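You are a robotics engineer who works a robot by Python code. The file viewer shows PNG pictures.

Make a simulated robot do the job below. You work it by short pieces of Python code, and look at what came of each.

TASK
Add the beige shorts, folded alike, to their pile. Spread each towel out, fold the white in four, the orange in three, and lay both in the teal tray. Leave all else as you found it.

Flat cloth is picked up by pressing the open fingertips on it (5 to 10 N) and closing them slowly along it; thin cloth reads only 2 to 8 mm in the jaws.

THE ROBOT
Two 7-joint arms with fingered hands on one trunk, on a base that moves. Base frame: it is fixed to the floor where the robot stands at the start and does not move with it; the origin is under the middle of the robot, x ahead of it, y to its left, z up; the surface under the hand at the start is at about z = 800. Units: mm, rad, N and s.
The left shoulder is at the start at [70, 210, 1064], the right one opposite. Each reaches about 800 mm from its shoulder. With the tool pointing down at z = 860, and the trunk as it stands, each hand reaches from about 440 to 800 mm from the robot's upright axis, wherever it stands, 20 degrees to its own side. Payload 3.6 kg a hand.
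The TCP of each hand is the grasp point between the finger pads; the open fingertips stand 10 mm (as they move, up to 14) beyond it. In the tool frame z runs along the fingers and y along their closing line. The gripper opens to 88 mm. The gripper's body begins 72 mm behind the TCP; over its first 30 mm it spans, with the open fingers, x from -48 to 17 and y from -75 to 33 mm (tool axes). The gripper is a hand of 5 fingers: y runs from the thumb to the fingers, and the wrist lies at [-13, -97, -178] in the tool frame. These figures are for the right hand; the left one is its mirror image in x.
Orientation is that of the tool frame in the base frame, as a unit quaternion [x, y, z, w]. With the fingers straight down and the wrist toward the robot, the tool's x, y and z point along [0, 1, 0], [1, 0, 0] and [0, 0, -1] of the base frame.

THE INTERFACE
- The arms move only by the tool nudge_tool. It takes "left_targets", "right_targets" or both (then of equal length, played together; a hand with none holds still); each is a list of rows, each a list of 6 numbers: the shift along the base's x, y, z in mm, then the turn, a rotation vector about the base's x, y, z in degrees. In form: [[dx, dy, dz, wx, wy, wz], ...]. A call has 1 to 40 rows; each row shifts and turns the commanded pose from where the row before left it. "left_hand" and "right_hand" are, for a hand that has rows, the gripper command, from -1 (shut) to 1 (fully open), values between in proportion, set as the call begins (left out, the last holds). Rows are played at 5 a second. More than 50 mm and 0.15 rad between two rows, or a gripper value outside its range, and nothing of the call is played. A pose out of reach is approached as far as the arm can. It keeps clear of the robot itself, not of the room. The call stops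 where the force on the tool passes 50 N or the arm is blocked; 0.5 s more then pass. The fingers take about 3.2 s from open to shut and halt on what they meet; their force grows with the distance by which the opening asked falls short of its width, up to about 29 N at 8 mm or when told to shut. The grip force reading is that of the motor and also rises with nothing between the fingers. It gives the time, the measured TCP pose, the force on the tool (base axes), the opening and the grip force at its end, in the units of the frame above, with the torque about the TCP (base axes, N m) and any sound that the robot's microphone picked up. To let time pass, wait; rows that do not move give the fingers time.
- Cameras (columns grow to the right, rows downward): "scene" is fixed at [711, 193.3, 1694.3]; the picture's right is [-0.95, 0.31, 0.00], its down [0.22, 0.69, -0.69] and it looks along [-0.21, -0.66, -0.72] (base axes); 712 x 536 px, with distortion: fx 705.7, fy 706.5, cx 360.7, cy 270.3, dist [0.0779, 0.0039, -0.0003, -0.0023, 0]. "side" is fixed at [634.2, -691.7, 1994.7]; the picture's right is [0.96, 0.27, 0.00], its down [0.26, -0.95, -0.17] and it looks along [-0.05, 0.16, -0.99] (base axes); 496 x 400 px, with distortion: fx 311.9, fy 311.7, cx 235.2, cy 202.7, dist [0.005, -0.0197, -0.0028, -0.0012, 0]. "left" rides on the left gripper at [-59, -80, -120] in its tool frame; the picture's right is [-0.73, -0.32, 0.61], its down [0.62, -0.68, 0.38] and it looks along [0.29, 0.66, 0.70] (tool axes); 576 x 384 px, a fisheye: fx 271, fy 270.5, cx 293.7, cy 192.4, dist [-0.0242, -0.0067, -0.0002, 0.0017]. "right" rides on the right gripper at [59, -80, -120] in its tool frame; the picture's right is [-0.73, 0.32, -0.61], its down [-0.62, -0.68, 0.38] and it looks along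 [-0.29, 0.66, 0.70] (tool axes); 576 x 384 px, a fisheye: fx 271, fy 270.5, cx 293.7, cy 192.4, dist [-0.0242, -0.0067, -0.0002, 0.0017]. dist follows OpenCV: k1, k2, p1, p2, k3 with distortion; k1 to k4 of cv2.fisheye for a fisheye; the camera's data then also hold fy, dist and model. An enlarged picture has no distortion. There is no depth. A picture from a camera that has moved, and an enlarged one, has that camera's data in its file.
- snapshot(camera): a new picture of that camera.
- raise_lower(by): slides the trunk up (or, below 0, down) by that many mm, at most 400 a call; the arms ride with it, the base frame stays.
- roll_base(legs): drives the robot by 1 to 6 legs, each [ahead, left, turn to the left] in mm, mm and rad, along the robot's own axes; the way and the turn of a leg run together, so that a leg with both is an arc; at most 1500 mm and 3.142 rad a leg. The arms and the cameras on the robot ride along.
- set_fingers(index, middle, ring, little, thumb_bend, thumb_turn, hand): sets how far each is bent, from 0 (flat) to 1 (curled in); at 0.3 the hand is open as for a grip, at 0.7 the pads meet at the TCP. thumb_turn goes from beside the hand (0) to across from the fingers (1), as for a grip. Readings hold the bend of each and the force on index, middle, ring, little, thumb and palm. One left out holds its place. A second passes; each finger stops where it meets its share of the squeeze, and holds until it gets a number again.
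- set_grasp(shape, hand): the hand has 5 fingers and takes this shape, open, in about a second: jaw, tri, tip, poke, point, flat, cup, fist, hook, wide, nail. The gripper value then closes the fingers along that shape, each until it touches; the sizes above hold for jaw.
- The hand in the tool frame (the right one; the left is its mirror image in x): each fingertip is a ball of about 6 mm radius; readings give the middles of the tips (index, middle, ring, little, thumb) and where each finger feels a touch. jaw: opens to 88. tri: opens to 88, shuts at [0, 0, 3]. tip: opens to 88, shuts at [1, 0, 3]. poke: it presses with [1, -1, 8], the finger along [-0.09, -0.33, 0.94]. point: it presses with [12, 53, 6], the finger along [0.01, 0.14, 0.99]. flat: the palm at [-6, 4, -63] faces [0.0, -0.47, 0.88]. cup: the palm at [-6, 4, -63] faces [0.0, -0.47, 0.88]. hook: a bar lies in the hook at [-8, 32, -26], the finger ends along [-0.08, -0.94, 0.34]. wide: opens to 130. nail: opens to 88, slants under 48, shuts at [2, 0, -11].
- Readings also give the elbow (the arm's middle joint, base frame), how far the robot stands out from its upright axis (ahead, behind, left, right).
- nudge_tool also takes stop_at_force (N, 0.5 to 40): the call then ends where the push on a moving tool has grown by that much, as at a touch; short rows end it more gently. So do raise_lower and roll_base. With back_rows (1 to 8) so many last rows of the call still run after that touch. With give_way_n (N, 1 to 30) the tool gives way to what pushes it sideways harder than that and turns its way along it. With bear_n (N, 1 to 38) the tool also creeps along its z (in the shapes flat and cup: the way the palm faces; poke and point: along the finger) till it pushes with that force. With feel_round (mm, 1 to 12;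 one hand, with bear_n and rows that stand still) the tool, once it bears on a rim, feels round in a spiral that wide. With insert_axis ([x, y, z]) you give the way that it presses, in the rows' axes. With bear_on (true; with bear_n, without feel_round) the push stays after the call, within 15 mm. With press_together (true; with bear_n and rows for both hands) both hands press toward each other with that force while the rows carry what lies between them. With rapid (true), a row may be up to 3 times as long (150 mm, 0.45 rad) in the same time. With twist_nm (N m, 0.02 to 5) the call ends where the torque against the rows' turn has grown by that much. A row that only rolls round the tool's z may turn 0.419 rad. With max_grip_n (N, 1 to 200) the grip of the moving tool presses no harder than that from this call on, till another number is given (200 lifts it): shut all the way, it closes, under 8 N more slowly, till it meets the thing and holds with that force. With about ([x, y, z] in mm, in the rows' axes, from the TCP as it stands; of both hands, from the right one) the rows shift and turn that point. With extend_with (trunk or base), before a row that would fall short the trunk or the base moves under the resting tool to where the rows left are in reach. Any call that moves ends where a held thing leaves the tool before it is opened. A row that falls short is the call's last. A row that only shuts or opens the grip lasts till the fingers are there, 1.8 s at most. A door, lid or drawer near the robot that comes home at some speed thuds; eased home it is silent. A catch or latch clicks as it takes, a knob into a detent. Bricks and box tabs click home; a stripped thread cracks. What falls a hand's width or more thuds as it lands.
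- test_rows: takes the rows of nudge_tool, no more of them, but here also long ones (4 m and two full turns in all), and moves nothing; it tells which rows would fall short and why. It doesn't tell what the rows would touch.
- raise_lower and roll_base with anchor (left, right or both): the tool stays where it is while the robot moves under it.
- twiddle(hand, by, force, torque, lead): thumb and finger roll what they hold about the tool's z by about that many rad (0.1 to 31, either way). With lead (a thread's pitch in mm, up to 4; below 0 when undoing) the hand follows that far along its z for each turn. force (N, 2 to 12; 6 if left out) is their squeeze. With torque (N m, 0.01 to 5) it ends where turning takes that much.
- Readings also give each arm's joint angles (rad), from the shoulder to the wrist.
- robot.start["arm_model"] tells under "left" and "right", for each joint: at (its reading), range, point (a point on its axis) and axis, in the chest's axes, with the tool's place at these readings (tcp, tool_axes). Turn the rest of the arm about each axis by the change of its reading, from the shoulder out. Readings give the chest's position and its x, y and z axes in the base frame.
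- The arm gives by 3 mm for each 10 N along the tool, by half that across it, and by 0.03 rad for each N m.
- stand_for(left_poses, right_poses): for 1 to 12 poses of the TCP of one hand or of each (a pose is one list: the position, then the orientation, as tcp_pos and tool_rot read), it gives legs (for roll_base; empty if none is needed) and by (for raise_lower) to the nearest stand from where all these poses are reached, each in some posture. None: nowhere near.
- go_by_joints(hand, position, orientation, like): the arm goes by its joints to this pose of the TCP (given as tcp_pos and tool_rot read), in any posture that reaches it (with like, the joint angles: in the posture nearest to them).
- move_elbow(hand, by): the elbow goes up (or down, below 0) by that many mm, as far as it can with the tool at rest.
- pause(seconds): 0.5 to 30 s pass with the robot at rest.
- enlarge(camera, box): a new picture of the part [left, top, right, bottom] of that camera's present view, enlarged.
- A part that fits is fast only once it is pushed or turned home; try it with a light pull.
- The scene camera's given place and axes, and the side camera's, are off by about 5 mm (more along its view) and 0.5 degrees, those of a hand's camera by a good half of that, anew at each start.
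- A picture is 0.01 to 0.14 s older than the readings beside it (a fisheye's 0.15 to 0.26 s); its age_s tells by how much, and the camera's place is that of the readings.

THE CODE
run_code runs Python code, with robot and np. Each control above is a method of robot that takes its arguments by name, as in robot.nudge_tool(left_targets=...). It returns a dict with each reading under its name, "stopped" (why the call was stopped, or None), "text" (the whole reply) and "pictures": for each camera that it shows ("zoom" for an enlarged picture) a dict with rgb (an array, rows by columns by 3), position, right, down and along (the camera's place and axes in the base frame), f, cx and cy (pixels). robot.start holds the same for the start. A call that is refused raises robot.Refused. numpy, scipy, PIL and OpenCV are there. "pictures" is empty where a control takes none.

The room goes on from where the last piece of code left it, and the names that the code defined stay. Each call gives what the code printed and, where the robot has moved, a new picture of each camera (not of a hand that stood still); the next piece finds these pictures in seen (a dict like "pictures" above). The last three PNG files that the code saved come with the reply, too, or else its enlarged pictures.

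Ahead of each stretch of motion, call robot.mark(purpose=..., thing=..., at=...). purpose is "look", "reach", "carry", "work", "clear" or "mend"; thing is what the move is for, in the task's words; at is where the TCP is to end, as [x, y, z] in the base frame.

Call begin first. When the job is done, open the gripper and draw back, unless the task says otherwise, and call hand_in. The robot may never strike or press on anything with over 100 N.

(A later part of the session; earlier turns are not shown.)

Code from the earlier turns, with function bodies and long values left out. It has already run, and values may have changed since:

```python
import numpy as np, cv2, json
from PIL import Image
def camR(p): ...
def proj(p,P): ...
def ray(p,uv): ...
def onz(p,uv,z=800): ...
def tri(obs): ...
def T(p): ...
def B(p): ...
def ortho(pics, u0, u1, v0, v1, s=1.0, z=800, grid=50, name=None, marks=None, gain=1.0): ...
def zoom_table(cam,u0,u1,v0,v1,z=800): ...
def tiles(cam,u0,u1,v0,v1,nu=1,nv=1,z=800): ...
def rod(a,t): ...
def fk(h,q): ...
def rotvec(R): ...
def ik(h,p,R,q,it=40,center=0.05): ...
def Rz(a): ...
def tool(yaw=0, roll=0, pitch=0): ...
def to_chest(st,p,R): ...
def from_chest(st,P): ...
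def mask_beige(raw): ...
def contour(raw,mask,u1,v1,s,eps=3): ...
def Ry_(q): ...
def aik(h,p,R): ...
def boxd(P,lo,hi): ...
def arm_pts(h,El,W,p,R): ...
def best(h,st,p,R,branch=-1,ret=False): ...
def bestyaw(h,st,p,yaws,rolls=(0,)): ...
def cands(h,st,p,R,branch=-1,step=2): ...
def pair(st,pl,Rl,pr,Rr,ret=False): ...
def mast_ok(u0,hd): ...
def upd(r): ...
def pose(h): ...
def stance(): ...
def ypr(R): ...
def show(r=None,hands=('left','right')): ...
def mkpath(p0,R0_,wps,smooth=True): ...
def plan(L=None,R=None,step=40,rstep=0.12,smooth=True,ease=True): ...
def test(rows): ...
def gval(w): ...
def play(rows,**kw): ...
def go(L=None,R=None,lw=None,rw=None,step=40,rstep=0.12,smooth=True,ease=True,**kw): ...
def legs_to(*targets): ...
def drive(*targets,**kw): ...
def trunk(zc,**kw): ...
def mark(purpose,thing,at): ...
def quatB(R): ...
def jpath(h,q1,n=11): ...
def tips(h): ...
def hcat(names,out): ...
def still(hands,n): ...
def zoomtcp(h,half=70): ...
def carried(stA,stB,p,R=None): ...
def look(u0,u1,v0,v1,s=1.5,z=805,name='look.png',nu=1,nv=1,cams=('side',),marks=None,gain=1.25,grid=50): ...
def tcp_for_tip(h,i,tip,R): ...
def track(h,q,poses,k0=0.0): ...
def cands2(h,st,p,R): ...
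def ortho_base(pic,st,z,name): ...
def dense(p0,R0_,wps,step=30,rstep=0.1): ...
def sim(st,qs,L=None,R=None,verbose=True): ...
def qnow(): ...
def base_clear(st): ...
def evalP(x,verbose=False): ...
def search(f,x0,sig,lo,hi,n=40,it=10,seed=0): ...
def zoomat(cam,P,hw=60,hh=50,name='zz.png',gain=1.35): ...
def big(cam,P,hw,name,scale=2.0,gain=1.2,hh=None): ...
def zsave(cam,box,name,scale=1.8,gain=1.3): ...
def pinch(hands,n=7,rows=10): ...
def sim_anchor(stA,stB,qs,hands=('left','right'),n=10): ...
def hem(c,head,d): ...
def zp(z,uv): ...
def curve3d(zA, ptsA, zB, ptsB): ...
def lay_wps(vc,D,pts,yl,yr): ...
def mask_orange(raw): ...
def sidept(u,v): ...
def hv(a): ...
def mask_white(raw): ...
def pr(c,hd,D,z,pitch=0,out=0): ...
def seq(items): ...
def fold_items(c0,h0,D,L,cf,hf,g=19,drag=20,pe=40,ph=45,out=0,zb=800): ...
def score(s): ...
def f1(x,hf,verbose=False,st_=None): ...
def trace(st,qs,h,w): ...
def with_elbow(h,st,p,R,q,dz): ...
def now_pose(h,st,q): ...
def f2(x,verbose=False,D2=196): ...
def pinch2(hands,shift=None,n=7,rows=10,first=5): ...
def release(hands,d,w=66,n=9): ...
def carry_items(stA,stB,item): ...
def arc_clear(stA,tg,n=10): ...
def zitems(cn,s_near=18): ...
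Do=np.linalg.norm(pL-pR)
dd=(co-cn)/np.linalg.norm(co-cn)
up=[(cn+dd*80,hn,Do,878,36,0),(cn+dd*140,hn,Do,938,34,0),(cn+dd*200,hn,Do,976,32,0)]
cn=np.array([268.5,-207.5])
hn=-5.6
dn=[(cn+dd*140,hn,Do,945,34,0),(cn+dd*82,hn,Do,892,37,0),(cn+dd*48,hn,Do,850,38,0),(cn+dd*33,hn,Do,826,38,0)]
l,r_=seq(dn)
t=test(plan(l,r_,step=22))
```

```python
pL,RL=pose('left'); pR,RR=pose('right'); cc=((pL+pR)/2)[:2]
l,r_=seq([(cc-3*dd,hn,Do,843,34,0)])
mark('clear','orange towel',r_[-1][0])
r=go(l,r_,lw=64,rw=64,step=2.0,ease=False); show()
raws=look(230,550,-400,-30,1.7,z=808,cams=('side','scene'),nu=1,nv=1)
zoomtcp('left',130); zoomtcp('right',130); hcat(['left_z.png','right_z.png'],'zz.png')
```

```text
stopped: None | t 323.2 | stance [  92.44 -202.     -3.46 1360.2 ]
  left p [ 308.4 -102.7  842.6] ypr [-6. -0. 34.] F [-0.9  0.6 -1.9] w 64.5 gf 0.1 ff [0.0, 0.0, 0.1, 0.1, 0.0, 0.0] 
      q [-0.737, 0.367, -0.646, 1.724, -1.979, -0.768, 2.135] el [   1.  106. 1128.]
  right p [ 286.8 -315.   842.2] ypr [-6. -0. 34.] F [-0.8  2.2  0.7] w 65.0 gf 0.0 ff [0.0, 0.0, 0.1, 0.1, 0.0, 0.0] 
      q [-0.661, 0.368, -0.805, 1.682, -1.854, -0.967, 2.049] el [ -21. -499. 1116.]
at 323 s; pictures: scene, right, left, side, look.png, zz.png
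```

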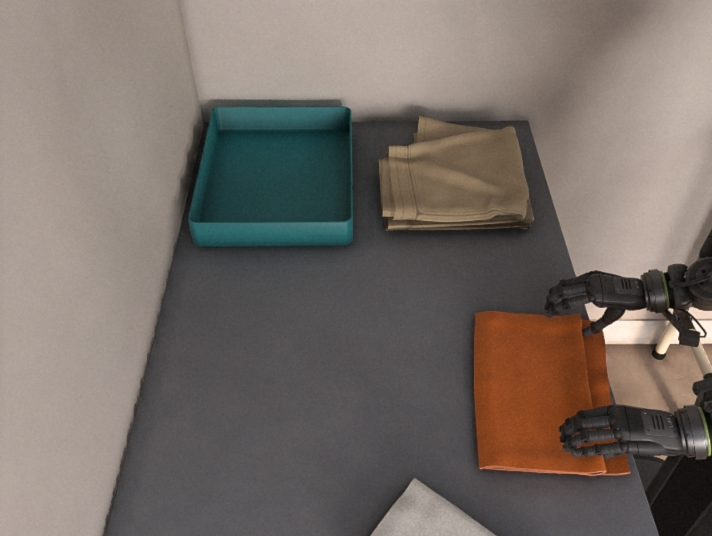

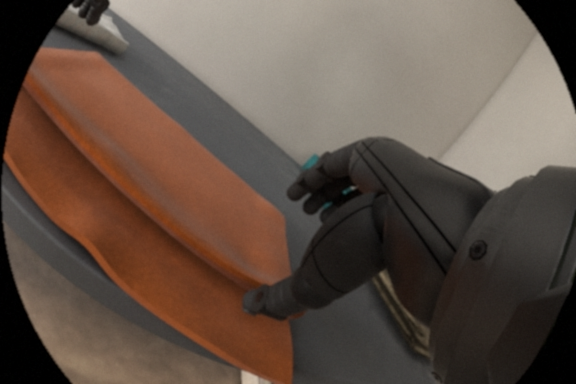

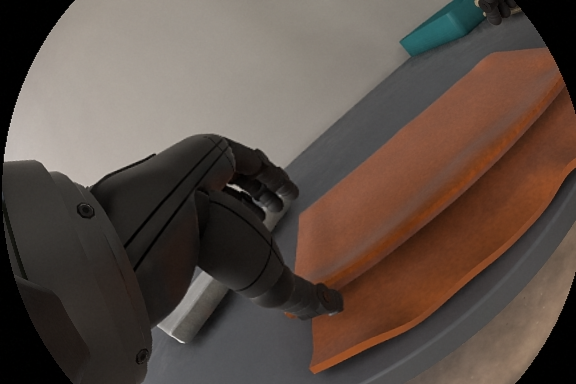

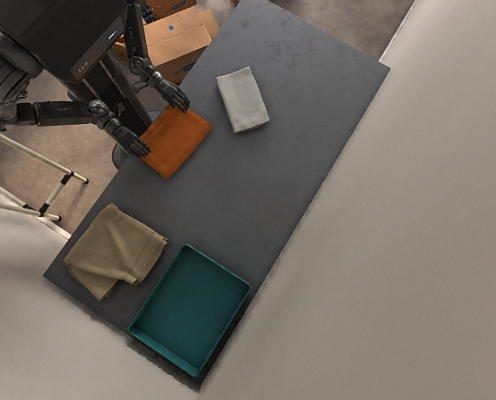

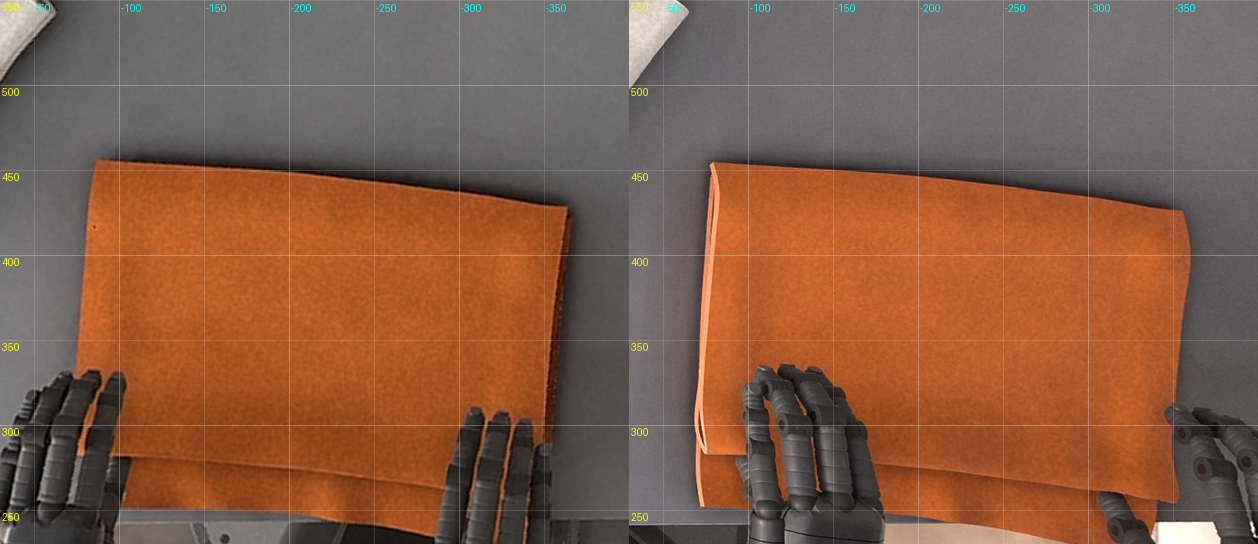

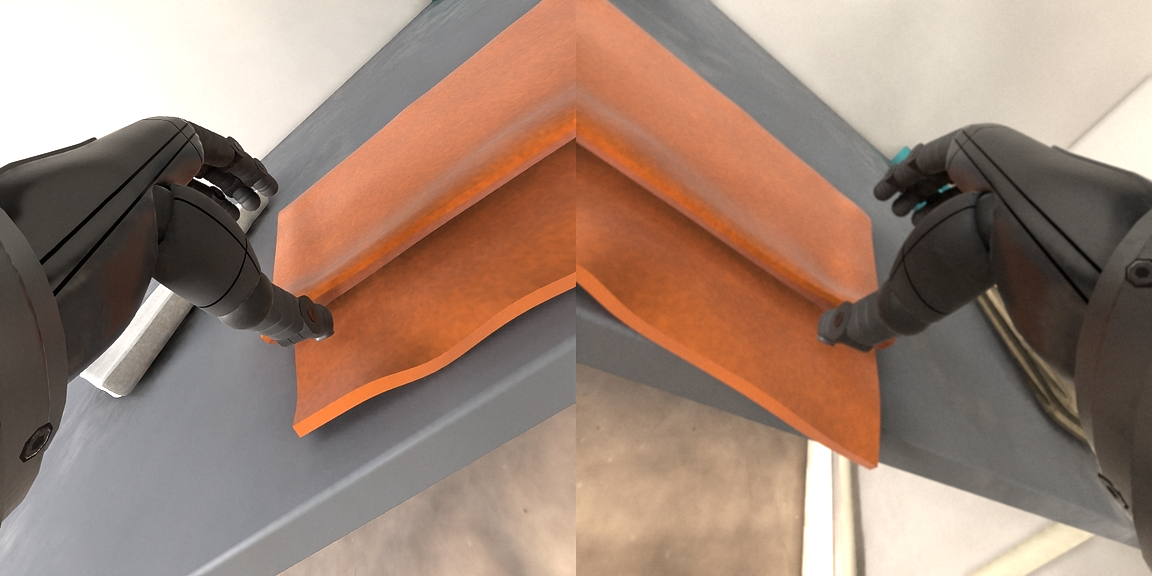

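```python
big('scene',[350,-78,812],90,'a.png',scale=1.8,gain=1.3,hh=22)
z=robot.enlarge(camera='left',box=[280,140,576,384])['pictures']['zoom']; Image.fromarray(np.clip(z['rgb']*1.3,0,255).astype(np.uint8)).resize((1150,int(1150*z['rgb'].shape[0]/z['rgb'].shape[1])),Image.LANCZOS).save('b.png')
rl=look(200,340,-370,-50,3,z=804,cams=('left','right'),name='c.png',gain=1.3)
im=Image.open('c.png'); w,h=im.size; o=Image.new('RGB',(w//2,2*h)); o.paste(im.crop((0,0,w//2,h)),(0,0)); o.paste(im.crop((w//2,0,w,h)),(0,h)); o.save('c.png')
print(np.round(tips('left')),np.round(tips('right')))
```

```text
[[ 340. -111.  861.]
 [ 343.  -97.  862.]
 [ 341.  -83.  864.]
 [ 338.  -69.  875.]
 [ 278. -100.  818.]] [[ 320. -313.  861.]
 [ 319. -328.  862.]
 [ 315. -342.  864.]
 [ 307. -353.  872.]
 [ 257. -312.  818.]]
at 323 s; pictures: a.png, b.png, c.png
```

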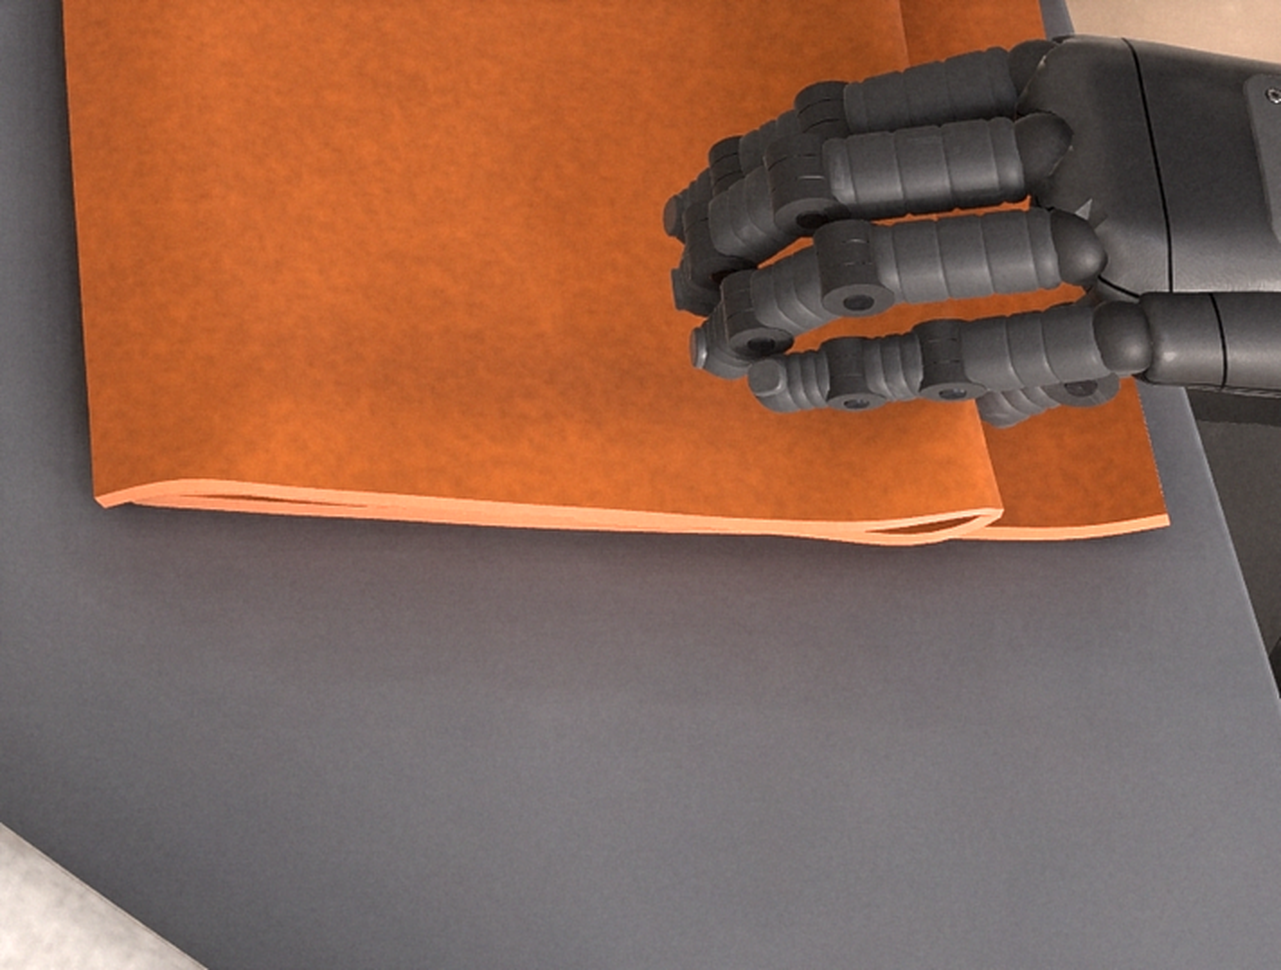

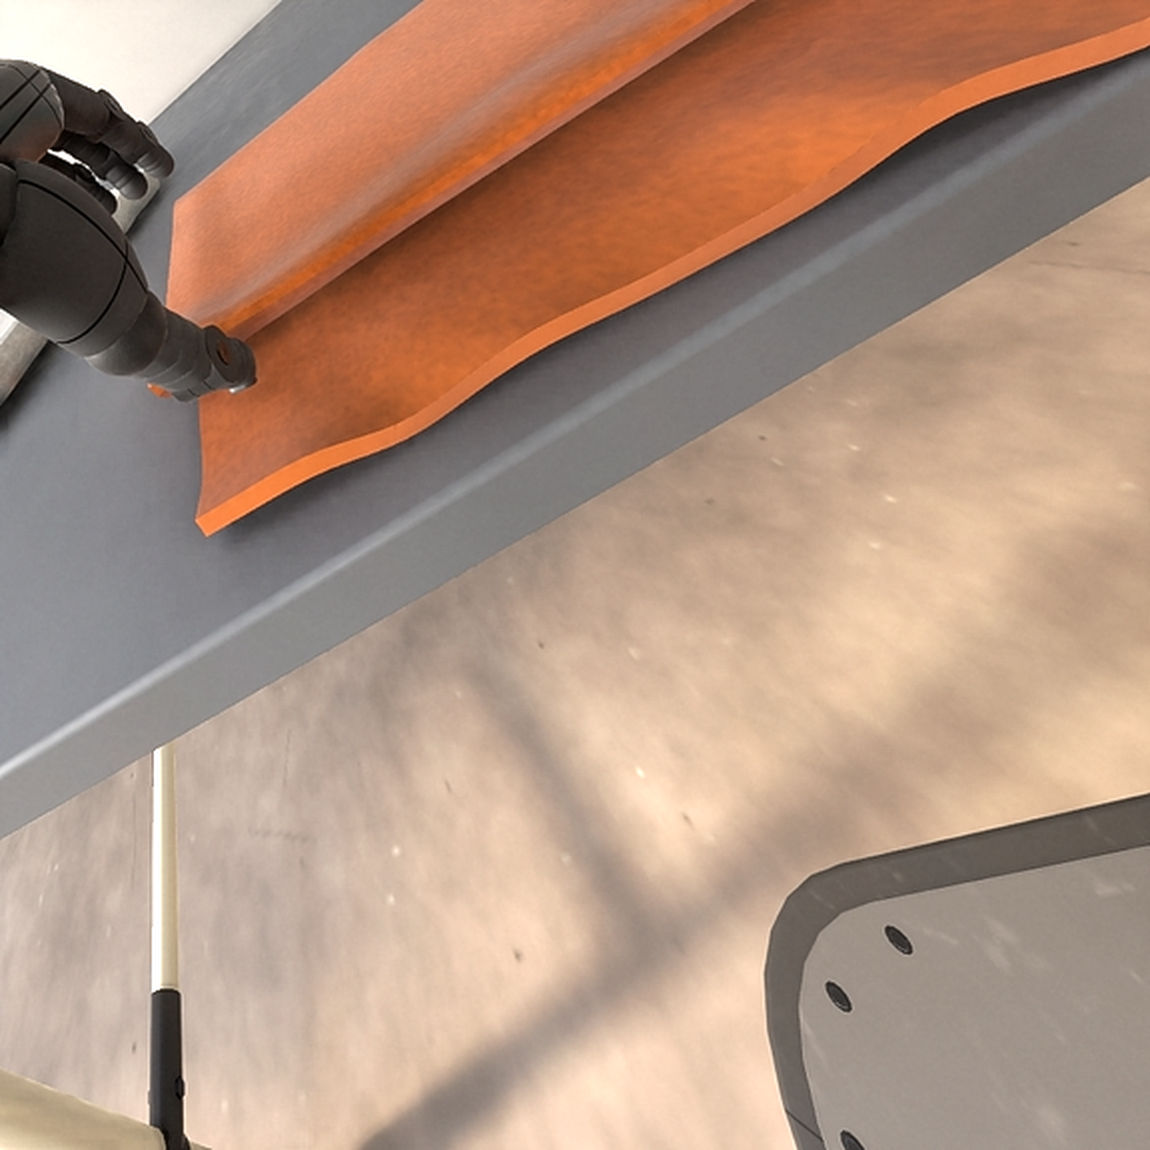

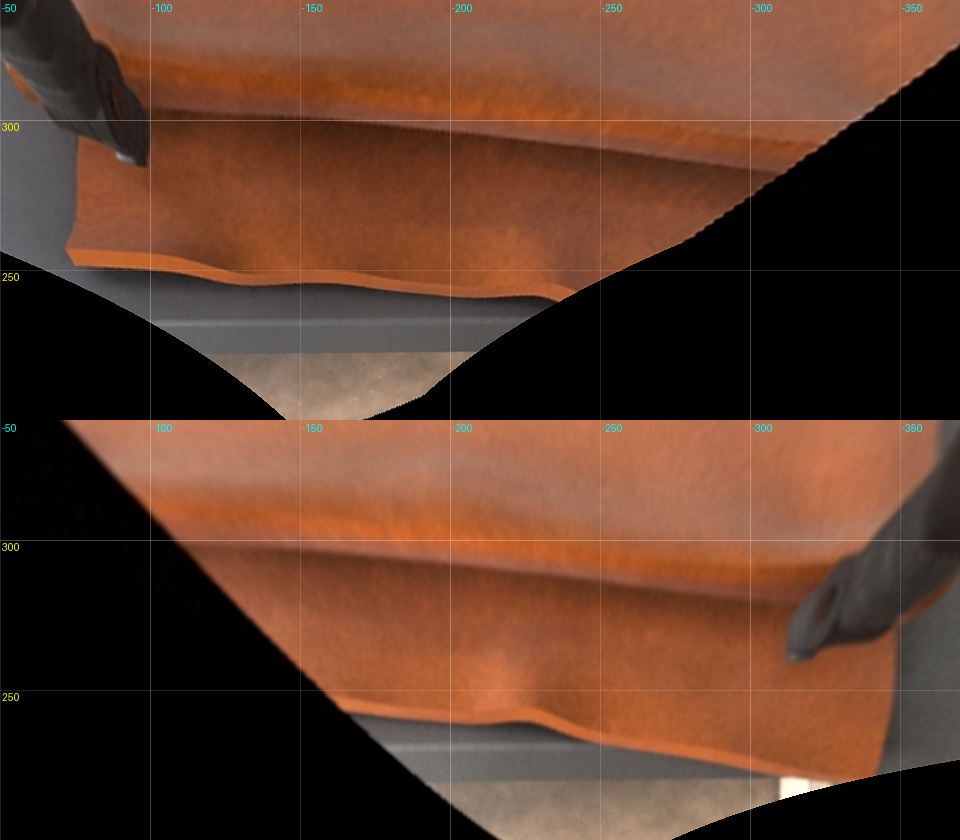

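```python
a=look(590,960,-930,-480,1.3,z=860,cams=('side','scene'),name='a.png',gain=1.5)
b=look(590,960,-930,-480,1.3,z=803,cams=('side','scene'),name='b.png',gain=1.5)
st=stance(); q0=qnow()
cg=np.array([276,-208.]); Do=214
def tray_items(D,vc=-701,uf=730,Lh=160,zb=803,ph=35,pe=20,out=0):
    return [((uf+Lh+5,vc),0,D,1050,ph,out),((uf+Lh-8,vc),0,D,zb+Lh+8,ph,out),((uf+Lh*0.45,vc),0,D,zb+Lh*0.6+5,(ph+pe)/2,out),((uf+20,vc),0,D,zb+48,pe+2,out),((uf,vc),0,D,zb+25,pe,out)]
for T_ in [(215,-540,-12,1360),(215,-540,-12,1300),(200,-500,-18,1300),(215,-570,-10,1300),(190,-520,-20,1300),(225,-520,-5,1300),(215,-470,-12,1300)]:
    it=tray_items(Do); s0=st[:3]+(T_[3],)
    pre=carry_items(T_,s0,it[0])
    l,r_=seq([(cg,-5.6,Do,815,7,0),(cg+dd*80,-5.6,Do,905,20,0),(cg+dd*170,-5.6,Do,1010,32,0),pre])
    s=sim(st,q0,l,r_,verbose=False); qB={h:s[h]['q'] for h in ('left','right')}; sc0=score(s)
    if T_[3]!=st[3]: qB=sim_anchor(st,s0,qB)
    l,r_=seq(it[1:]+[((726,-701),0,Do,845,15,0),((690,-701),0,Do,930,15,0)])
    s=sim(T_,qB,l,r_,verbose=False); print(T_,round(base_clear(T_)),round(sc0,2),round(score(s),2),'gap',s['gap'],{h:[float(s[h][k]) for k in ('err','q2min','q6','q4min','chest','dq','vmin','zmin')] for h in ('left','right')})
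```

```text
(215, -540, -12, 1360) 54 0.04 0.02 gap 46 {'left': [0.0, -0.11, 1.05, 1.15, 102.0, 0.06, -581.0, 962.0], 'right': [0.0, 0.21, 0.76, 0.99, 130.0, 0.07, -928.0, 962.0]}
(215, -540, -12, 1300) 54 0.04 0.01 gap 46 {'left': [0.0, -0.12, 1.22, 1.36, 98.0, 0.05, -581.0, 962.0], 'right': [0.0, 0.32, 0.92, 1.22, 145.0, 0.05, -952.0, 962.0]}
(200, -500, -18, 1300) 52 0.04 -0.03 gap 46 {'left': [0.0, -0.16, 1.24, 1.29, 99.0, 0.05, -581.0, 962.0], 'right': [0.0, 0.22, 0.82, 0.9, 133.0, 0.06, -924.0, 962.0]}
(215, -570, -10, 1300) 36 0.08 0.08 gap 46 {'left': [0.0, -0.05, 1.22, 1.39, 97.0, 0.05, -581.0, 962.0], 'right': [0.0, 0.29, 0.98, 1.28, 142.0, 0.05, -962.0, 962.0]}
(190, -520, -20, 1300) 57 0.12 0.04 gap 46 {'left': [0.0, -0.09, 1.25, 1.35, 102.0, 0.05, -581.0, 962.0], 'right': [0.0, 0.1, 0.85, 0.77, 120.0, 0.06, -925.0, 962.0]}
(225, -520, -5, 1300) 62 -0.12 -0.12 gap 46 {'left': [0.0, -0.25, 1.18, 1.18, 85.0, 0.05, -581.0, 962.0], 'right': [0.0, 0.52, 0.86, 1.39, 173.0, 0.05, -962.0, 962.0]}
(215, -470, -12, 1300) 54 -0.12 -0.17 gap 46 {'left': [0.0, -0.3, 1.19, 1.11, 84.0, 0.05, -581.0, 962.0], 'right': [0.0, 0.46, 0.74, 1.12, 167.0, 0.06, -926.0, 962.0]}
at 323 s; pictures: a.png, b.png
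```

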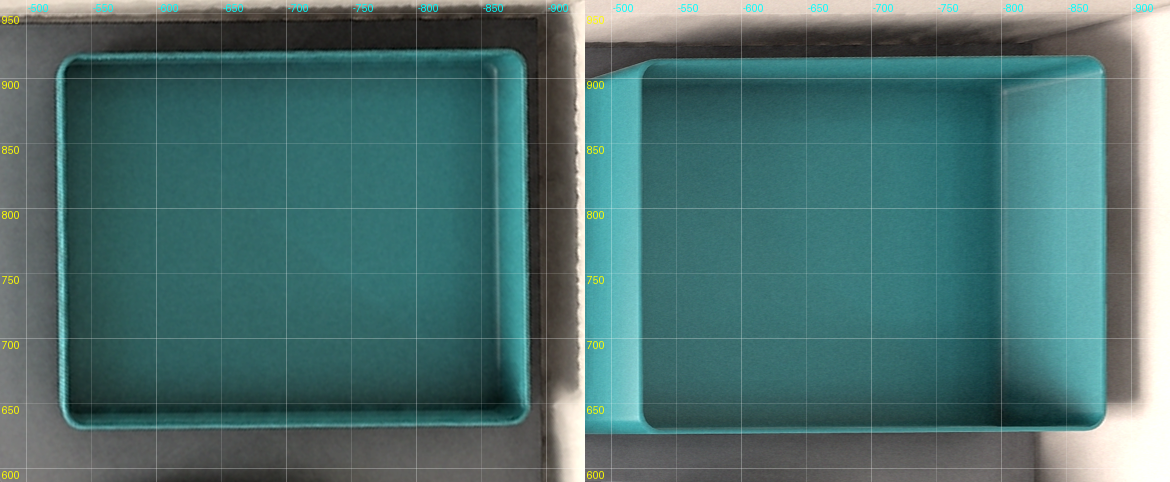

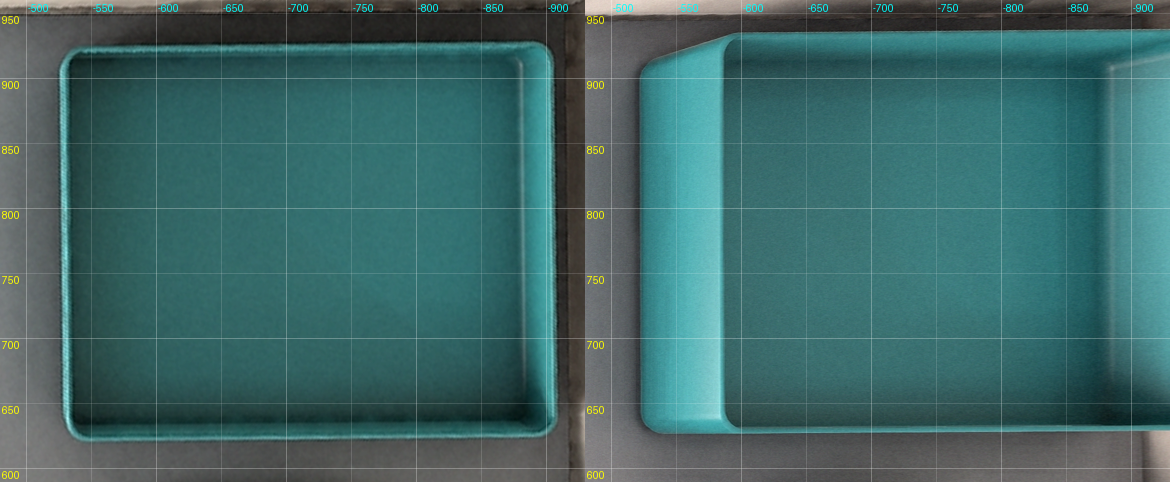

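```python
def q_with_q2(h,st,p,R,q2,sign=-1):
    pc,Rc=to_chest(st,p,R); s=aik(h,pc,Rc)
    if s is None: return None,None
    Q,El,W,mg,d=s; Et=from_chest(st,El)
    ok=(np.sign(Q[:,5])==sign)&(mg>0)&(Et[:,2]<st[3]-120)&(abs(Q[:,2])<1.5); i=np.where(ok)[0][np.abs(Q[ok,1]-q2).argmin()]
    return Q[i],Et[i]
for T_ in [(215,-540,-12,1360),(215,-500,-12,1360),(205,-500,-17,1360),(205,-460,-18,1360),(195,-480,-22,1360),(215,-520,-8,1360),(205,-500,-17,1320)]:
    it=tray_items(Do); pl,prr=pr(*it[0])
    ql,_=q_with_q2('left',T_,*pl,0.3); qr,er=q_with_q2('right',T_,*prr,0.1)
    if qr is None: print(T_,'out'); continue
    l,r_=seq(it[1:]+[((726,-701),0,Do,845,15,0),((690,-701),0,Do,930,15,0)])
    s=sim(T_,{'left':ql,'right':qr},l,r_,verbose=False); print(T_,round(base_clear(T_)),np.round(er),round(score(s),2),'gap',s['gap'],{h:[float(s[h][k]) for k in ('err','q2min','q6','q4min','chest','dq','vmin','zmin')] for h in ('left','right')},s['right']['el'],np.round(s['right']['q'],2))
```

```text
(215, -540, -12, 1360) 54 [ 422. -825. 1121.] 0.05 gap 46 {'left': [0.0, 0.21, 1.41, 1.15, 127.0, 0.06, -581.0, 962.0], 'right': [0.0, 0.11, 0.8, 0.99, 119.0, 0.07, -850.0, 962.0]} [ 259. -850. 1067.] [ 0.04  0.31 -0.3   1.76  0.17 -0.8   0.18]
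(215, -500, -12, 1360) 54 [ 423. -788. 1123.] 0.05 gap 46 {'left': [0.0, 0.11, 1.41, 1.0, 114.0, 0.18, -581.0, 962.0], 'right': [0.0, 0.11, 0.8, 0.93, 121.0, 0.07, -821.0, 962.0]} [ 259. -802. 1065.] [ 0.03  0.27 -0.14  1.72  0.31 -0.8  -0.05]
(205, -500, -17, 1360) 50 [ 422. -808. 1155.] 0.05 gap 46 {'left': [0.0, 0.17, 1.41, 1.08, 127.0, 0.11, -581.0, 962.0], 'right': [0.0, 0.11, 0.76, 0.67, 118.0, 0.07, -829.0, 962.0]} [ 258. -829. 1077.] [ 0.18  0.33 -0.36  1.62  0.3  -0.76  0.09]
(205, -460, -18, 1360) 47 [ 426. -771. 1166.] 0.03 gap 46 {'left': [0.0, 0.08, 1.41, 0.93, 110.0, 0.24, -581.0, 962.0], 'right': [0.0, 0.05, 0.77, 0.46, 116.0, 0.4, -821.0, 962.0]} [ 260. -784. 1076.] [ 0.19  0.29 -0.24  1.55  0.44 -0.77 -0.13]
(195, -480, -22, 1360) 46 [ 433. -808. 1221.] -20.84 gap 46 {'left': [0.0, 0.17, 1.41, 1.08, 130.0, 0.08, -581.0, 962.0], 'right': [106.7, -0.11, 0.39, 0.03, 96.0, 0.7, -873.0, 946.0]} [ 412. -772. 1171.] [ 0.98 -0.01 -2.54  0.03  0.57  0.39  1.75]
(215, -520, -8, 1360) 64 [ 424. -794. 1110.] 0.05 gap 46 {'left': [0.0, 0.1, 1.41, 0.98, 112.0, 0.18, -581.0, 962.0], 'right': [0.0, 0.12, 0.81, 1.07, 124.0, 0.06, -821.0, 962.0]} [ 258. -809. 1061.] [-0.05  0.24 -0.07  1.79  0.26 -0.81 -0.02]
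(205, -500, -17, 1320) 50 [ 422. -807. 1115.] 0.05 gap 46 {'left': [0.0, 0.13, 1.41, 1.23, 114.0, 0.1, -581.0, 962.0], 'right': [0.0, 0.1, 0.88, 0.89, 118.0, 0.06, -836.0, 962.0]} [ 260. -836. 1040.] [ 0.19  0.35 -0.35  1.74  0.31 -0.88  0.12]
at 323 s; pictures: none, as the robot has not moved
```

```python
pL,RL=pose('left'); pR,RR=pose('right')
gl=np.array([286,-101,823.]); gr=np.array([266.5,-315,823.]); Rg=tool(-5.6,0,7)
l=[(pL+[-13,1,3],RL)]; r_=[(pR+[-13,1,3],RR)]
t=test(plan(l+[(gl,Rg)],r_+[(gr,Rg)]))
if 'every row' in t:
    mark('reach','orange towel',gr)
    r=go(l,r_,step=8)
    r=go([(gl+[2,0,9],tool(-5.6,0,16)),(gl,Rg)],[(gr+[2,0,9],tool(-5.6,0,16)),(gr,Rg)],lw=44,rw=44,step=8,rstep=0.1); show()
    print(np.round(tips('left')),np.round(tips('right')))
    zoomtcp('left',130); zoomtcp('right',130); hcat(['left_z.png','right_z.png'],'zz.png')
    rl=look(200,340,-370,-50,2,z=804,cams=('left','right'),name='c.png',gain=1.3,marks=tips('left')+tips('right'))
```

```text
5 rows: every row is in reach
stopped: None | t 326.0 | stance [  92.53 -201.97   -3.46 1360.2 ]
  left p [ 286.2 -101.1  823.2] ypr [-6.  0.  7.] F [-0.7 -0.4 -0.3] w 43.8 gf 0.1 ff [0.0, 0.0, 0.0, 0.0, 0.0, 0.1] 
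      q [-0.822, 0.274, -0.487, 1.963, -0.955, -0.585, 1.101] el [ -22.   83. 1138.]
  right p [ 266.4 -314.6  823.2] ypr [-5.  0.  7.] F [-0.5  0.8  0.2] w 43.5 gf 0.0 ff [0.0, 0.0, 0.0, 0.0, 0.0, 0.0] 
      q [-0.738, 0.349, -0.66, 1.943, -1.045, -0.775, 1.319] el [ -37. -496. 1127.]
[[ 314. -109.  824.]
 [ 315.  -96.  824.]
 [ 316.  -80.  827.]
 [ 318.  -67.  837.]
 [ 258.  -99.  817.]] [[ 294. -312.  824.]
 [ 293. -326.  825.]
 [ 292. -340.  826.]
 [ 292. -352.  836.]
 [ 238. -312.  817.]]
at 326 s; pictures: scene, right, left, side, zz.png, c.png
```

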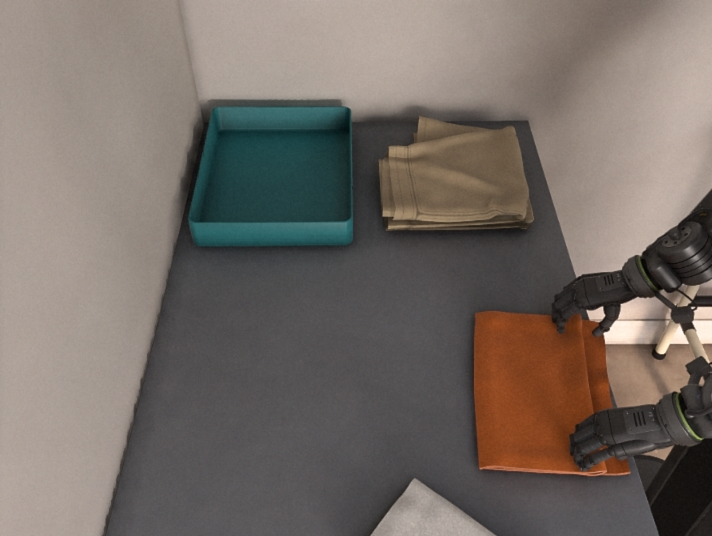

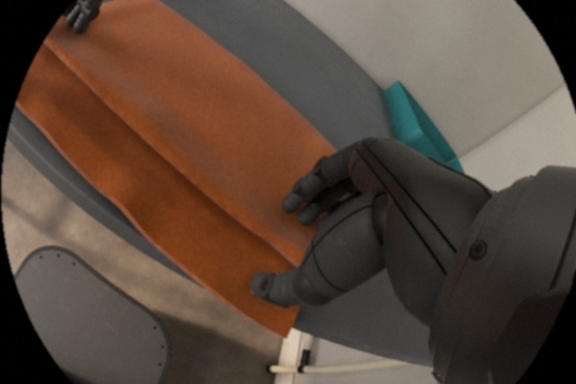

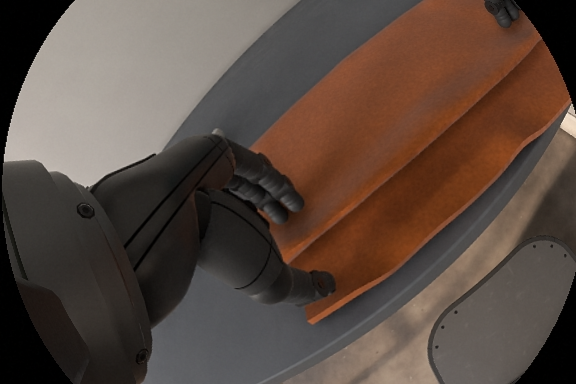

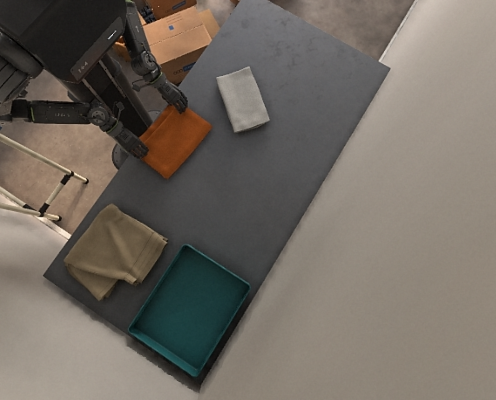

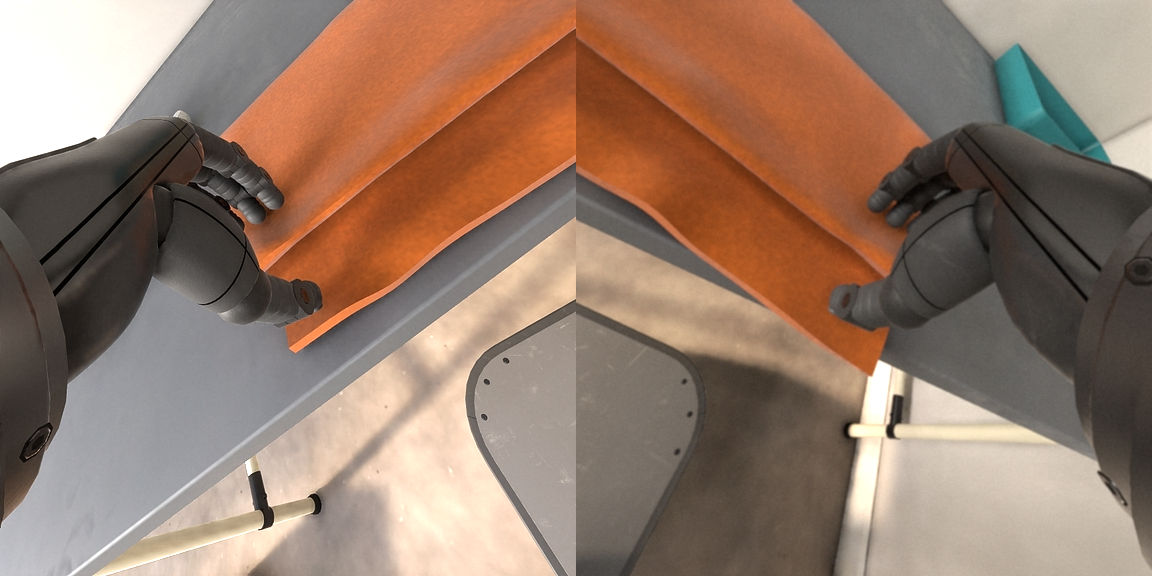

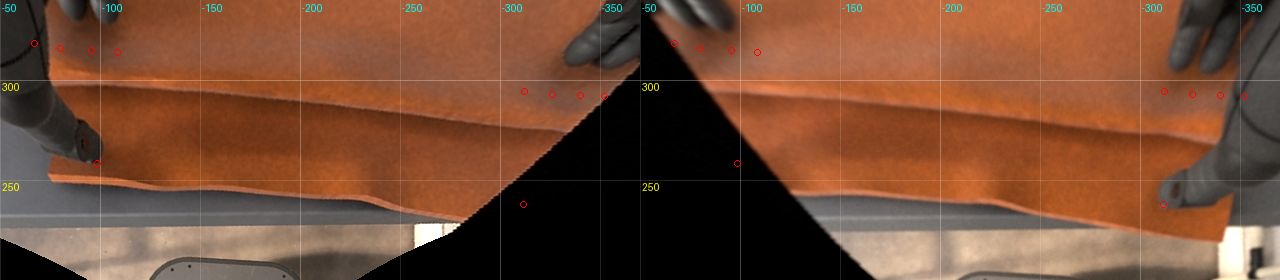

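```python
mark('reach','orange towel',gr-[0,0,7])
r=pinch2(('left','right'),None,n=8,first=5)
raws=look(200,500,-400,-30,1.7,z=808,cams=('side','scene'),nu=1,nv=1)
big('scene',[330,-78,812],80,'a.png',scale=1.5,gain=1.3,hh=22)
zoomtcp('left',110); zoomtcp('right',110); hcat(['left_z.png','right_z.png'],'zz.png')
```

```text
stopped: None | t 327.2 | stance [  92.44 -202.     -3.46 1360.4 ]
  left p [ 287.  -101.2  816. ] ypr [-5.  0.  7.] F [-1.8 -0.5  8.5] w 44.0 gf 0.1 ff [0.0, 0.0, 0.0, 0.0, 0.0, 0.0] 
      q [-0.81, 0.264, -0.48, 1.932, -0.967, -0.569, 1.115] el [ -20.   81. 1135.]
  right p [ 266.8 -314.6  816.8] ypr [-5.  0.  7.] F [-0.5  1.3  4.9] w 43.5 gf 0.0 ff [0.0, 0.1, 0.0, 0.0, 0.0, 0.1] 
      q [-0.728, 0.342, -0.656, 1.913, -1.059, -0.763, 1.337] el [ -35. -493. 1125.]
stopped: None | t 331.3 | stance [  92.53 -201.97   -3.46 1360.2 ]
  left p [ 288.1 -100.8  818.8] ypr [-5.  0.  8.] F [0.8 0.9 7.9] w 2.2 gf 28.6 ff [0.1, 0.1, 0.0, 0.1, 0.0, 0.1] 
      q [-0.815, 0.264, -0.478, 1.943, -0.974, -0.567, 1.117] el [ -21.   80. 1136.]
  right p [ 268.1 -314.1  818.5] ypr [-5.  0.  7.] F [1.6 1.3 7.7] w 2.5 gf 29.2 ff [0.0, 0.0, 0.1, 0.0, 0.0, 0.0] 
      q [-0.73, 0.342, -0.656, 1.92, -1.059, -0.763, 1.333] el [ -35. -493. 1125.]
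    left [[-6.5, 10.7, 5.5], [8.1, 10.4, 3.5], [22.9, -0.2, -0.2], [36.0, 2.7, -10.2], [-0.4, -7.2, 1.5]]
    right [[4.9, 8.7, 3.9], [-8.8, 11.1, 3.5], [-24.8, 2.7, -0.1], [-36.1, 4.7, -9.9], [-1.0, -9.5, 2.6]]
at 331 s; pictures: scene, right, left, side, look.png, a.png, zz.png
```

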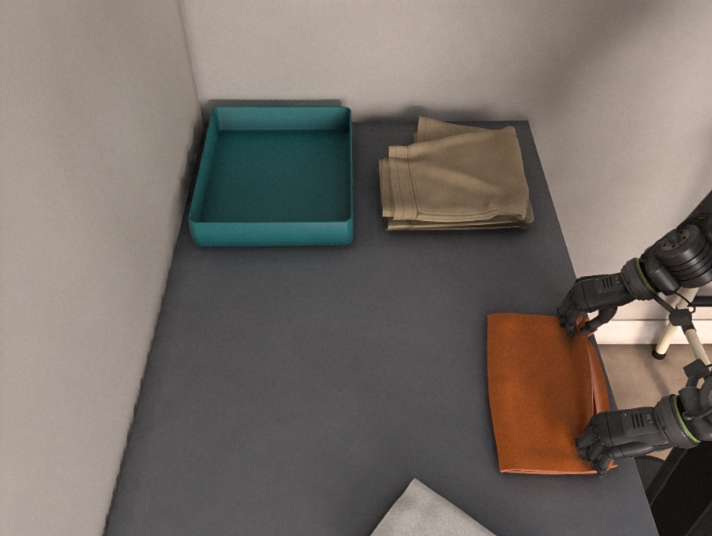

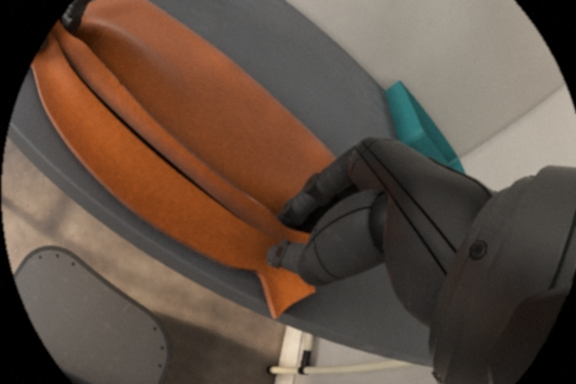

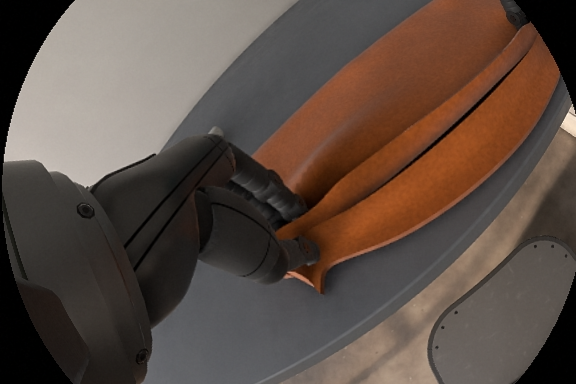

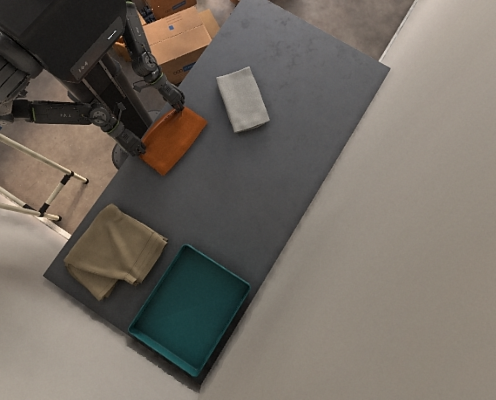

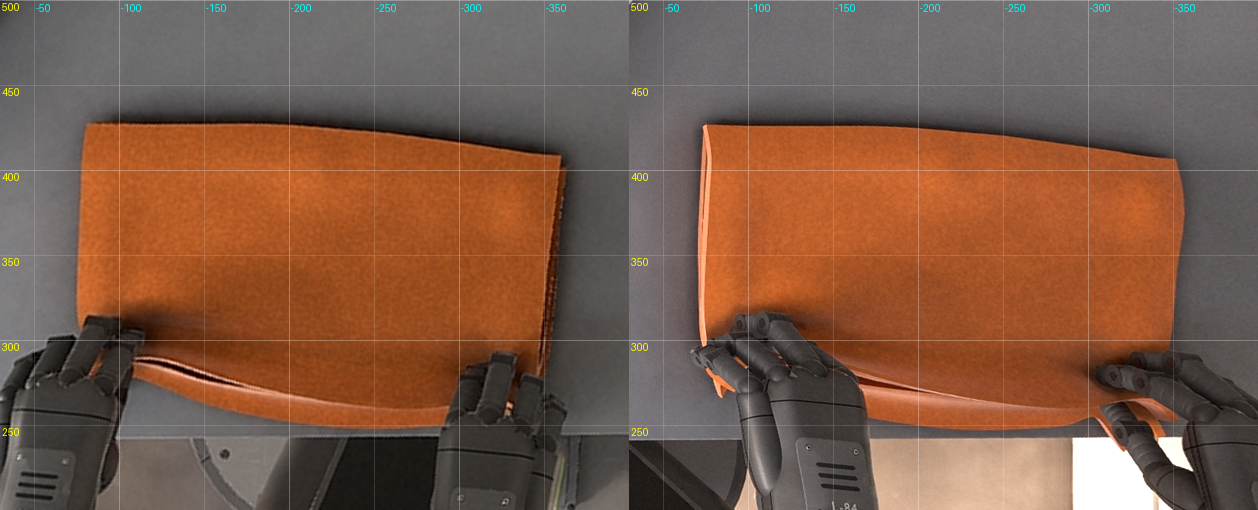

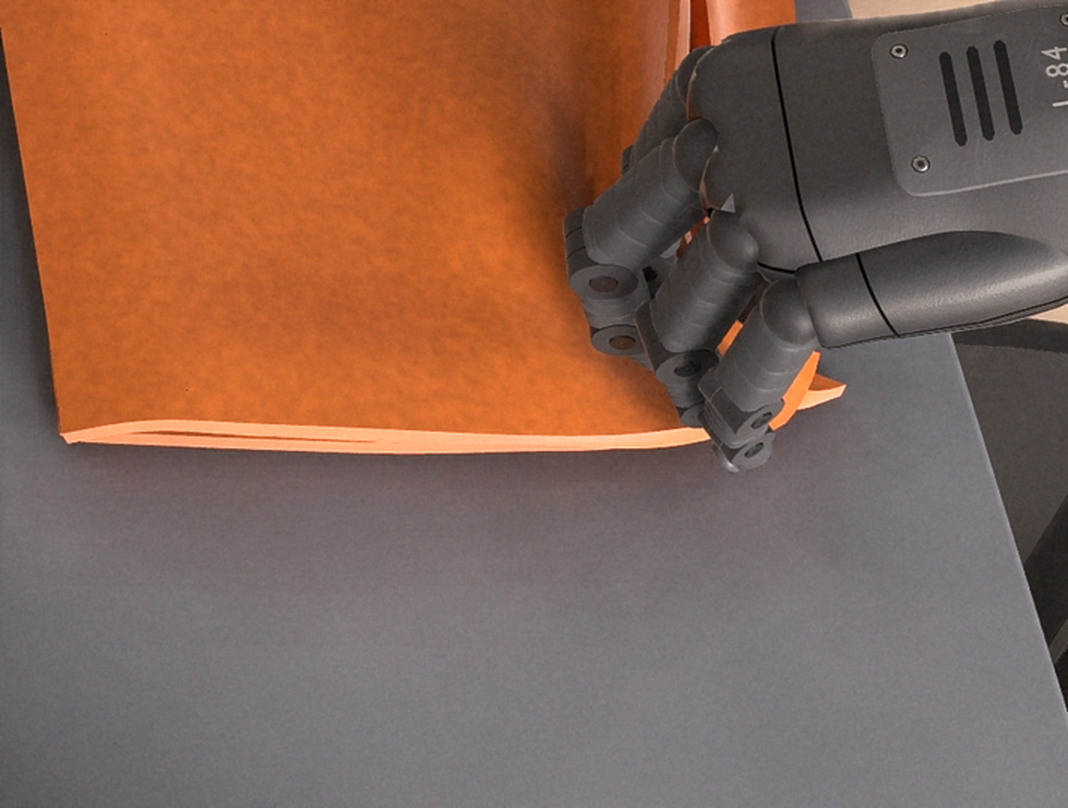

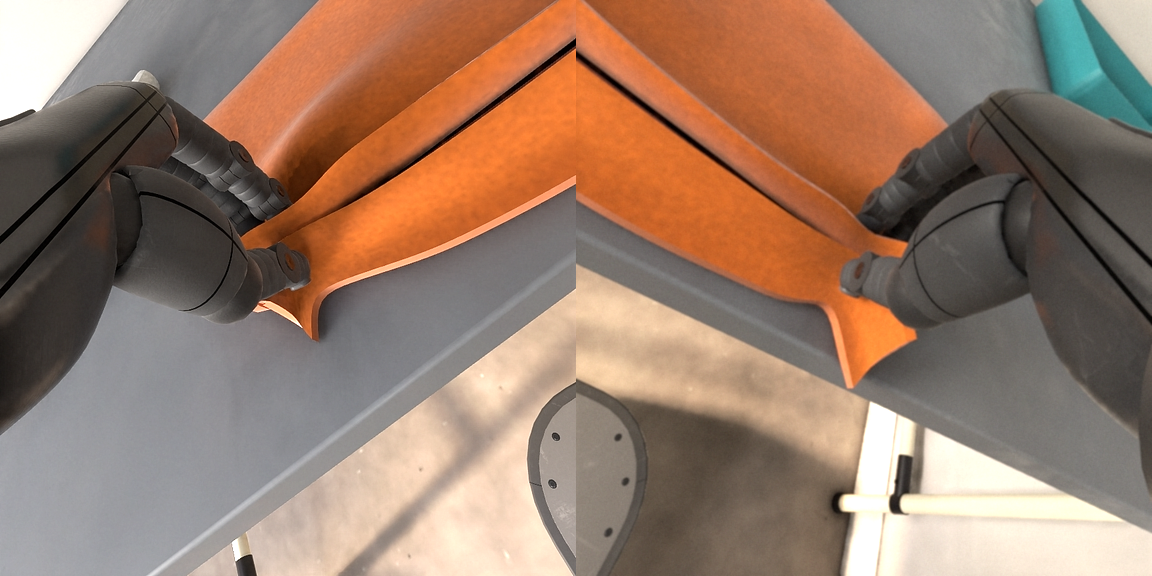

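```python
st=stance(); pL,RL=pose('left'); pR,RR=pose('right'); cg=((pL+pR)/2)[:2]; Do=np.linalg.norm(pL-pR); print(cg,Do)
T_=(215,-510,-11,st[3])
top=((885,-701),0,Do,1035,35,0); pre=carry_items(T_,st,top); print(pre)
items=[(cg+dd*12,-5.4,Do,850,10,0),(cg+dd*70,-5.4,Do,915,20,0),(cg+dd*170,-4,Do,1000,30,0),pre]
l,r_=seq(items); t=test(plan(l,r_,step=28))
if 'every row' in t:
    mark('carry','orange towel',[730,-808,828])
    r=go(l,r_,step=28); show()
    big('scene',[790,-300,960],150,'a.png',scale=1.2,gain=1.2)
    print(arc_clear(st,T_)[0])
```

```text
[ 278.11 -207.43] 214.2854638093774
(array([ 781.81, -303.35]), np.float64(7.544336257238034), np.float64(214.2854638093774), 1035, 35, 0)
25 rows: every row is in reach
stopped: None | t 337.6 | stance [  92.53 -201.97   -3.46 1360.1 ]
  left p [ 767.6 -197.3 1031.6] ypr [ 7. -0. 34.] F [-1.   0.1 -2.8] w 0.8 gf 28.7 ff [0.0, 0.0, 0.0, 0.0, 0.0, 0.1] 
      q [0.585, 0.04, -0.735, 1.272, -0.672, -0.974, 1.176] el [ 362.  -17. 1116.]
  right p [ 795.8 -409.8 1032.3] ypr [ 7. -0. 35.] F [-0.7  2.9  0.4] w 1.8 gf 28.6 ff [0.0, 0.0, 0.1, 0.1, 0.0, 0.0] 
      q [0.648, 0.394, -0.67, 1.232, 0.068, -0.414, 0.628] el [ 335. -531. 1143.]
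[199, 183, 167, 152, 137, 122, 108, 95, 82, 69, 56]
at 338 s; pictures: scene, right, left, side, a.png
```

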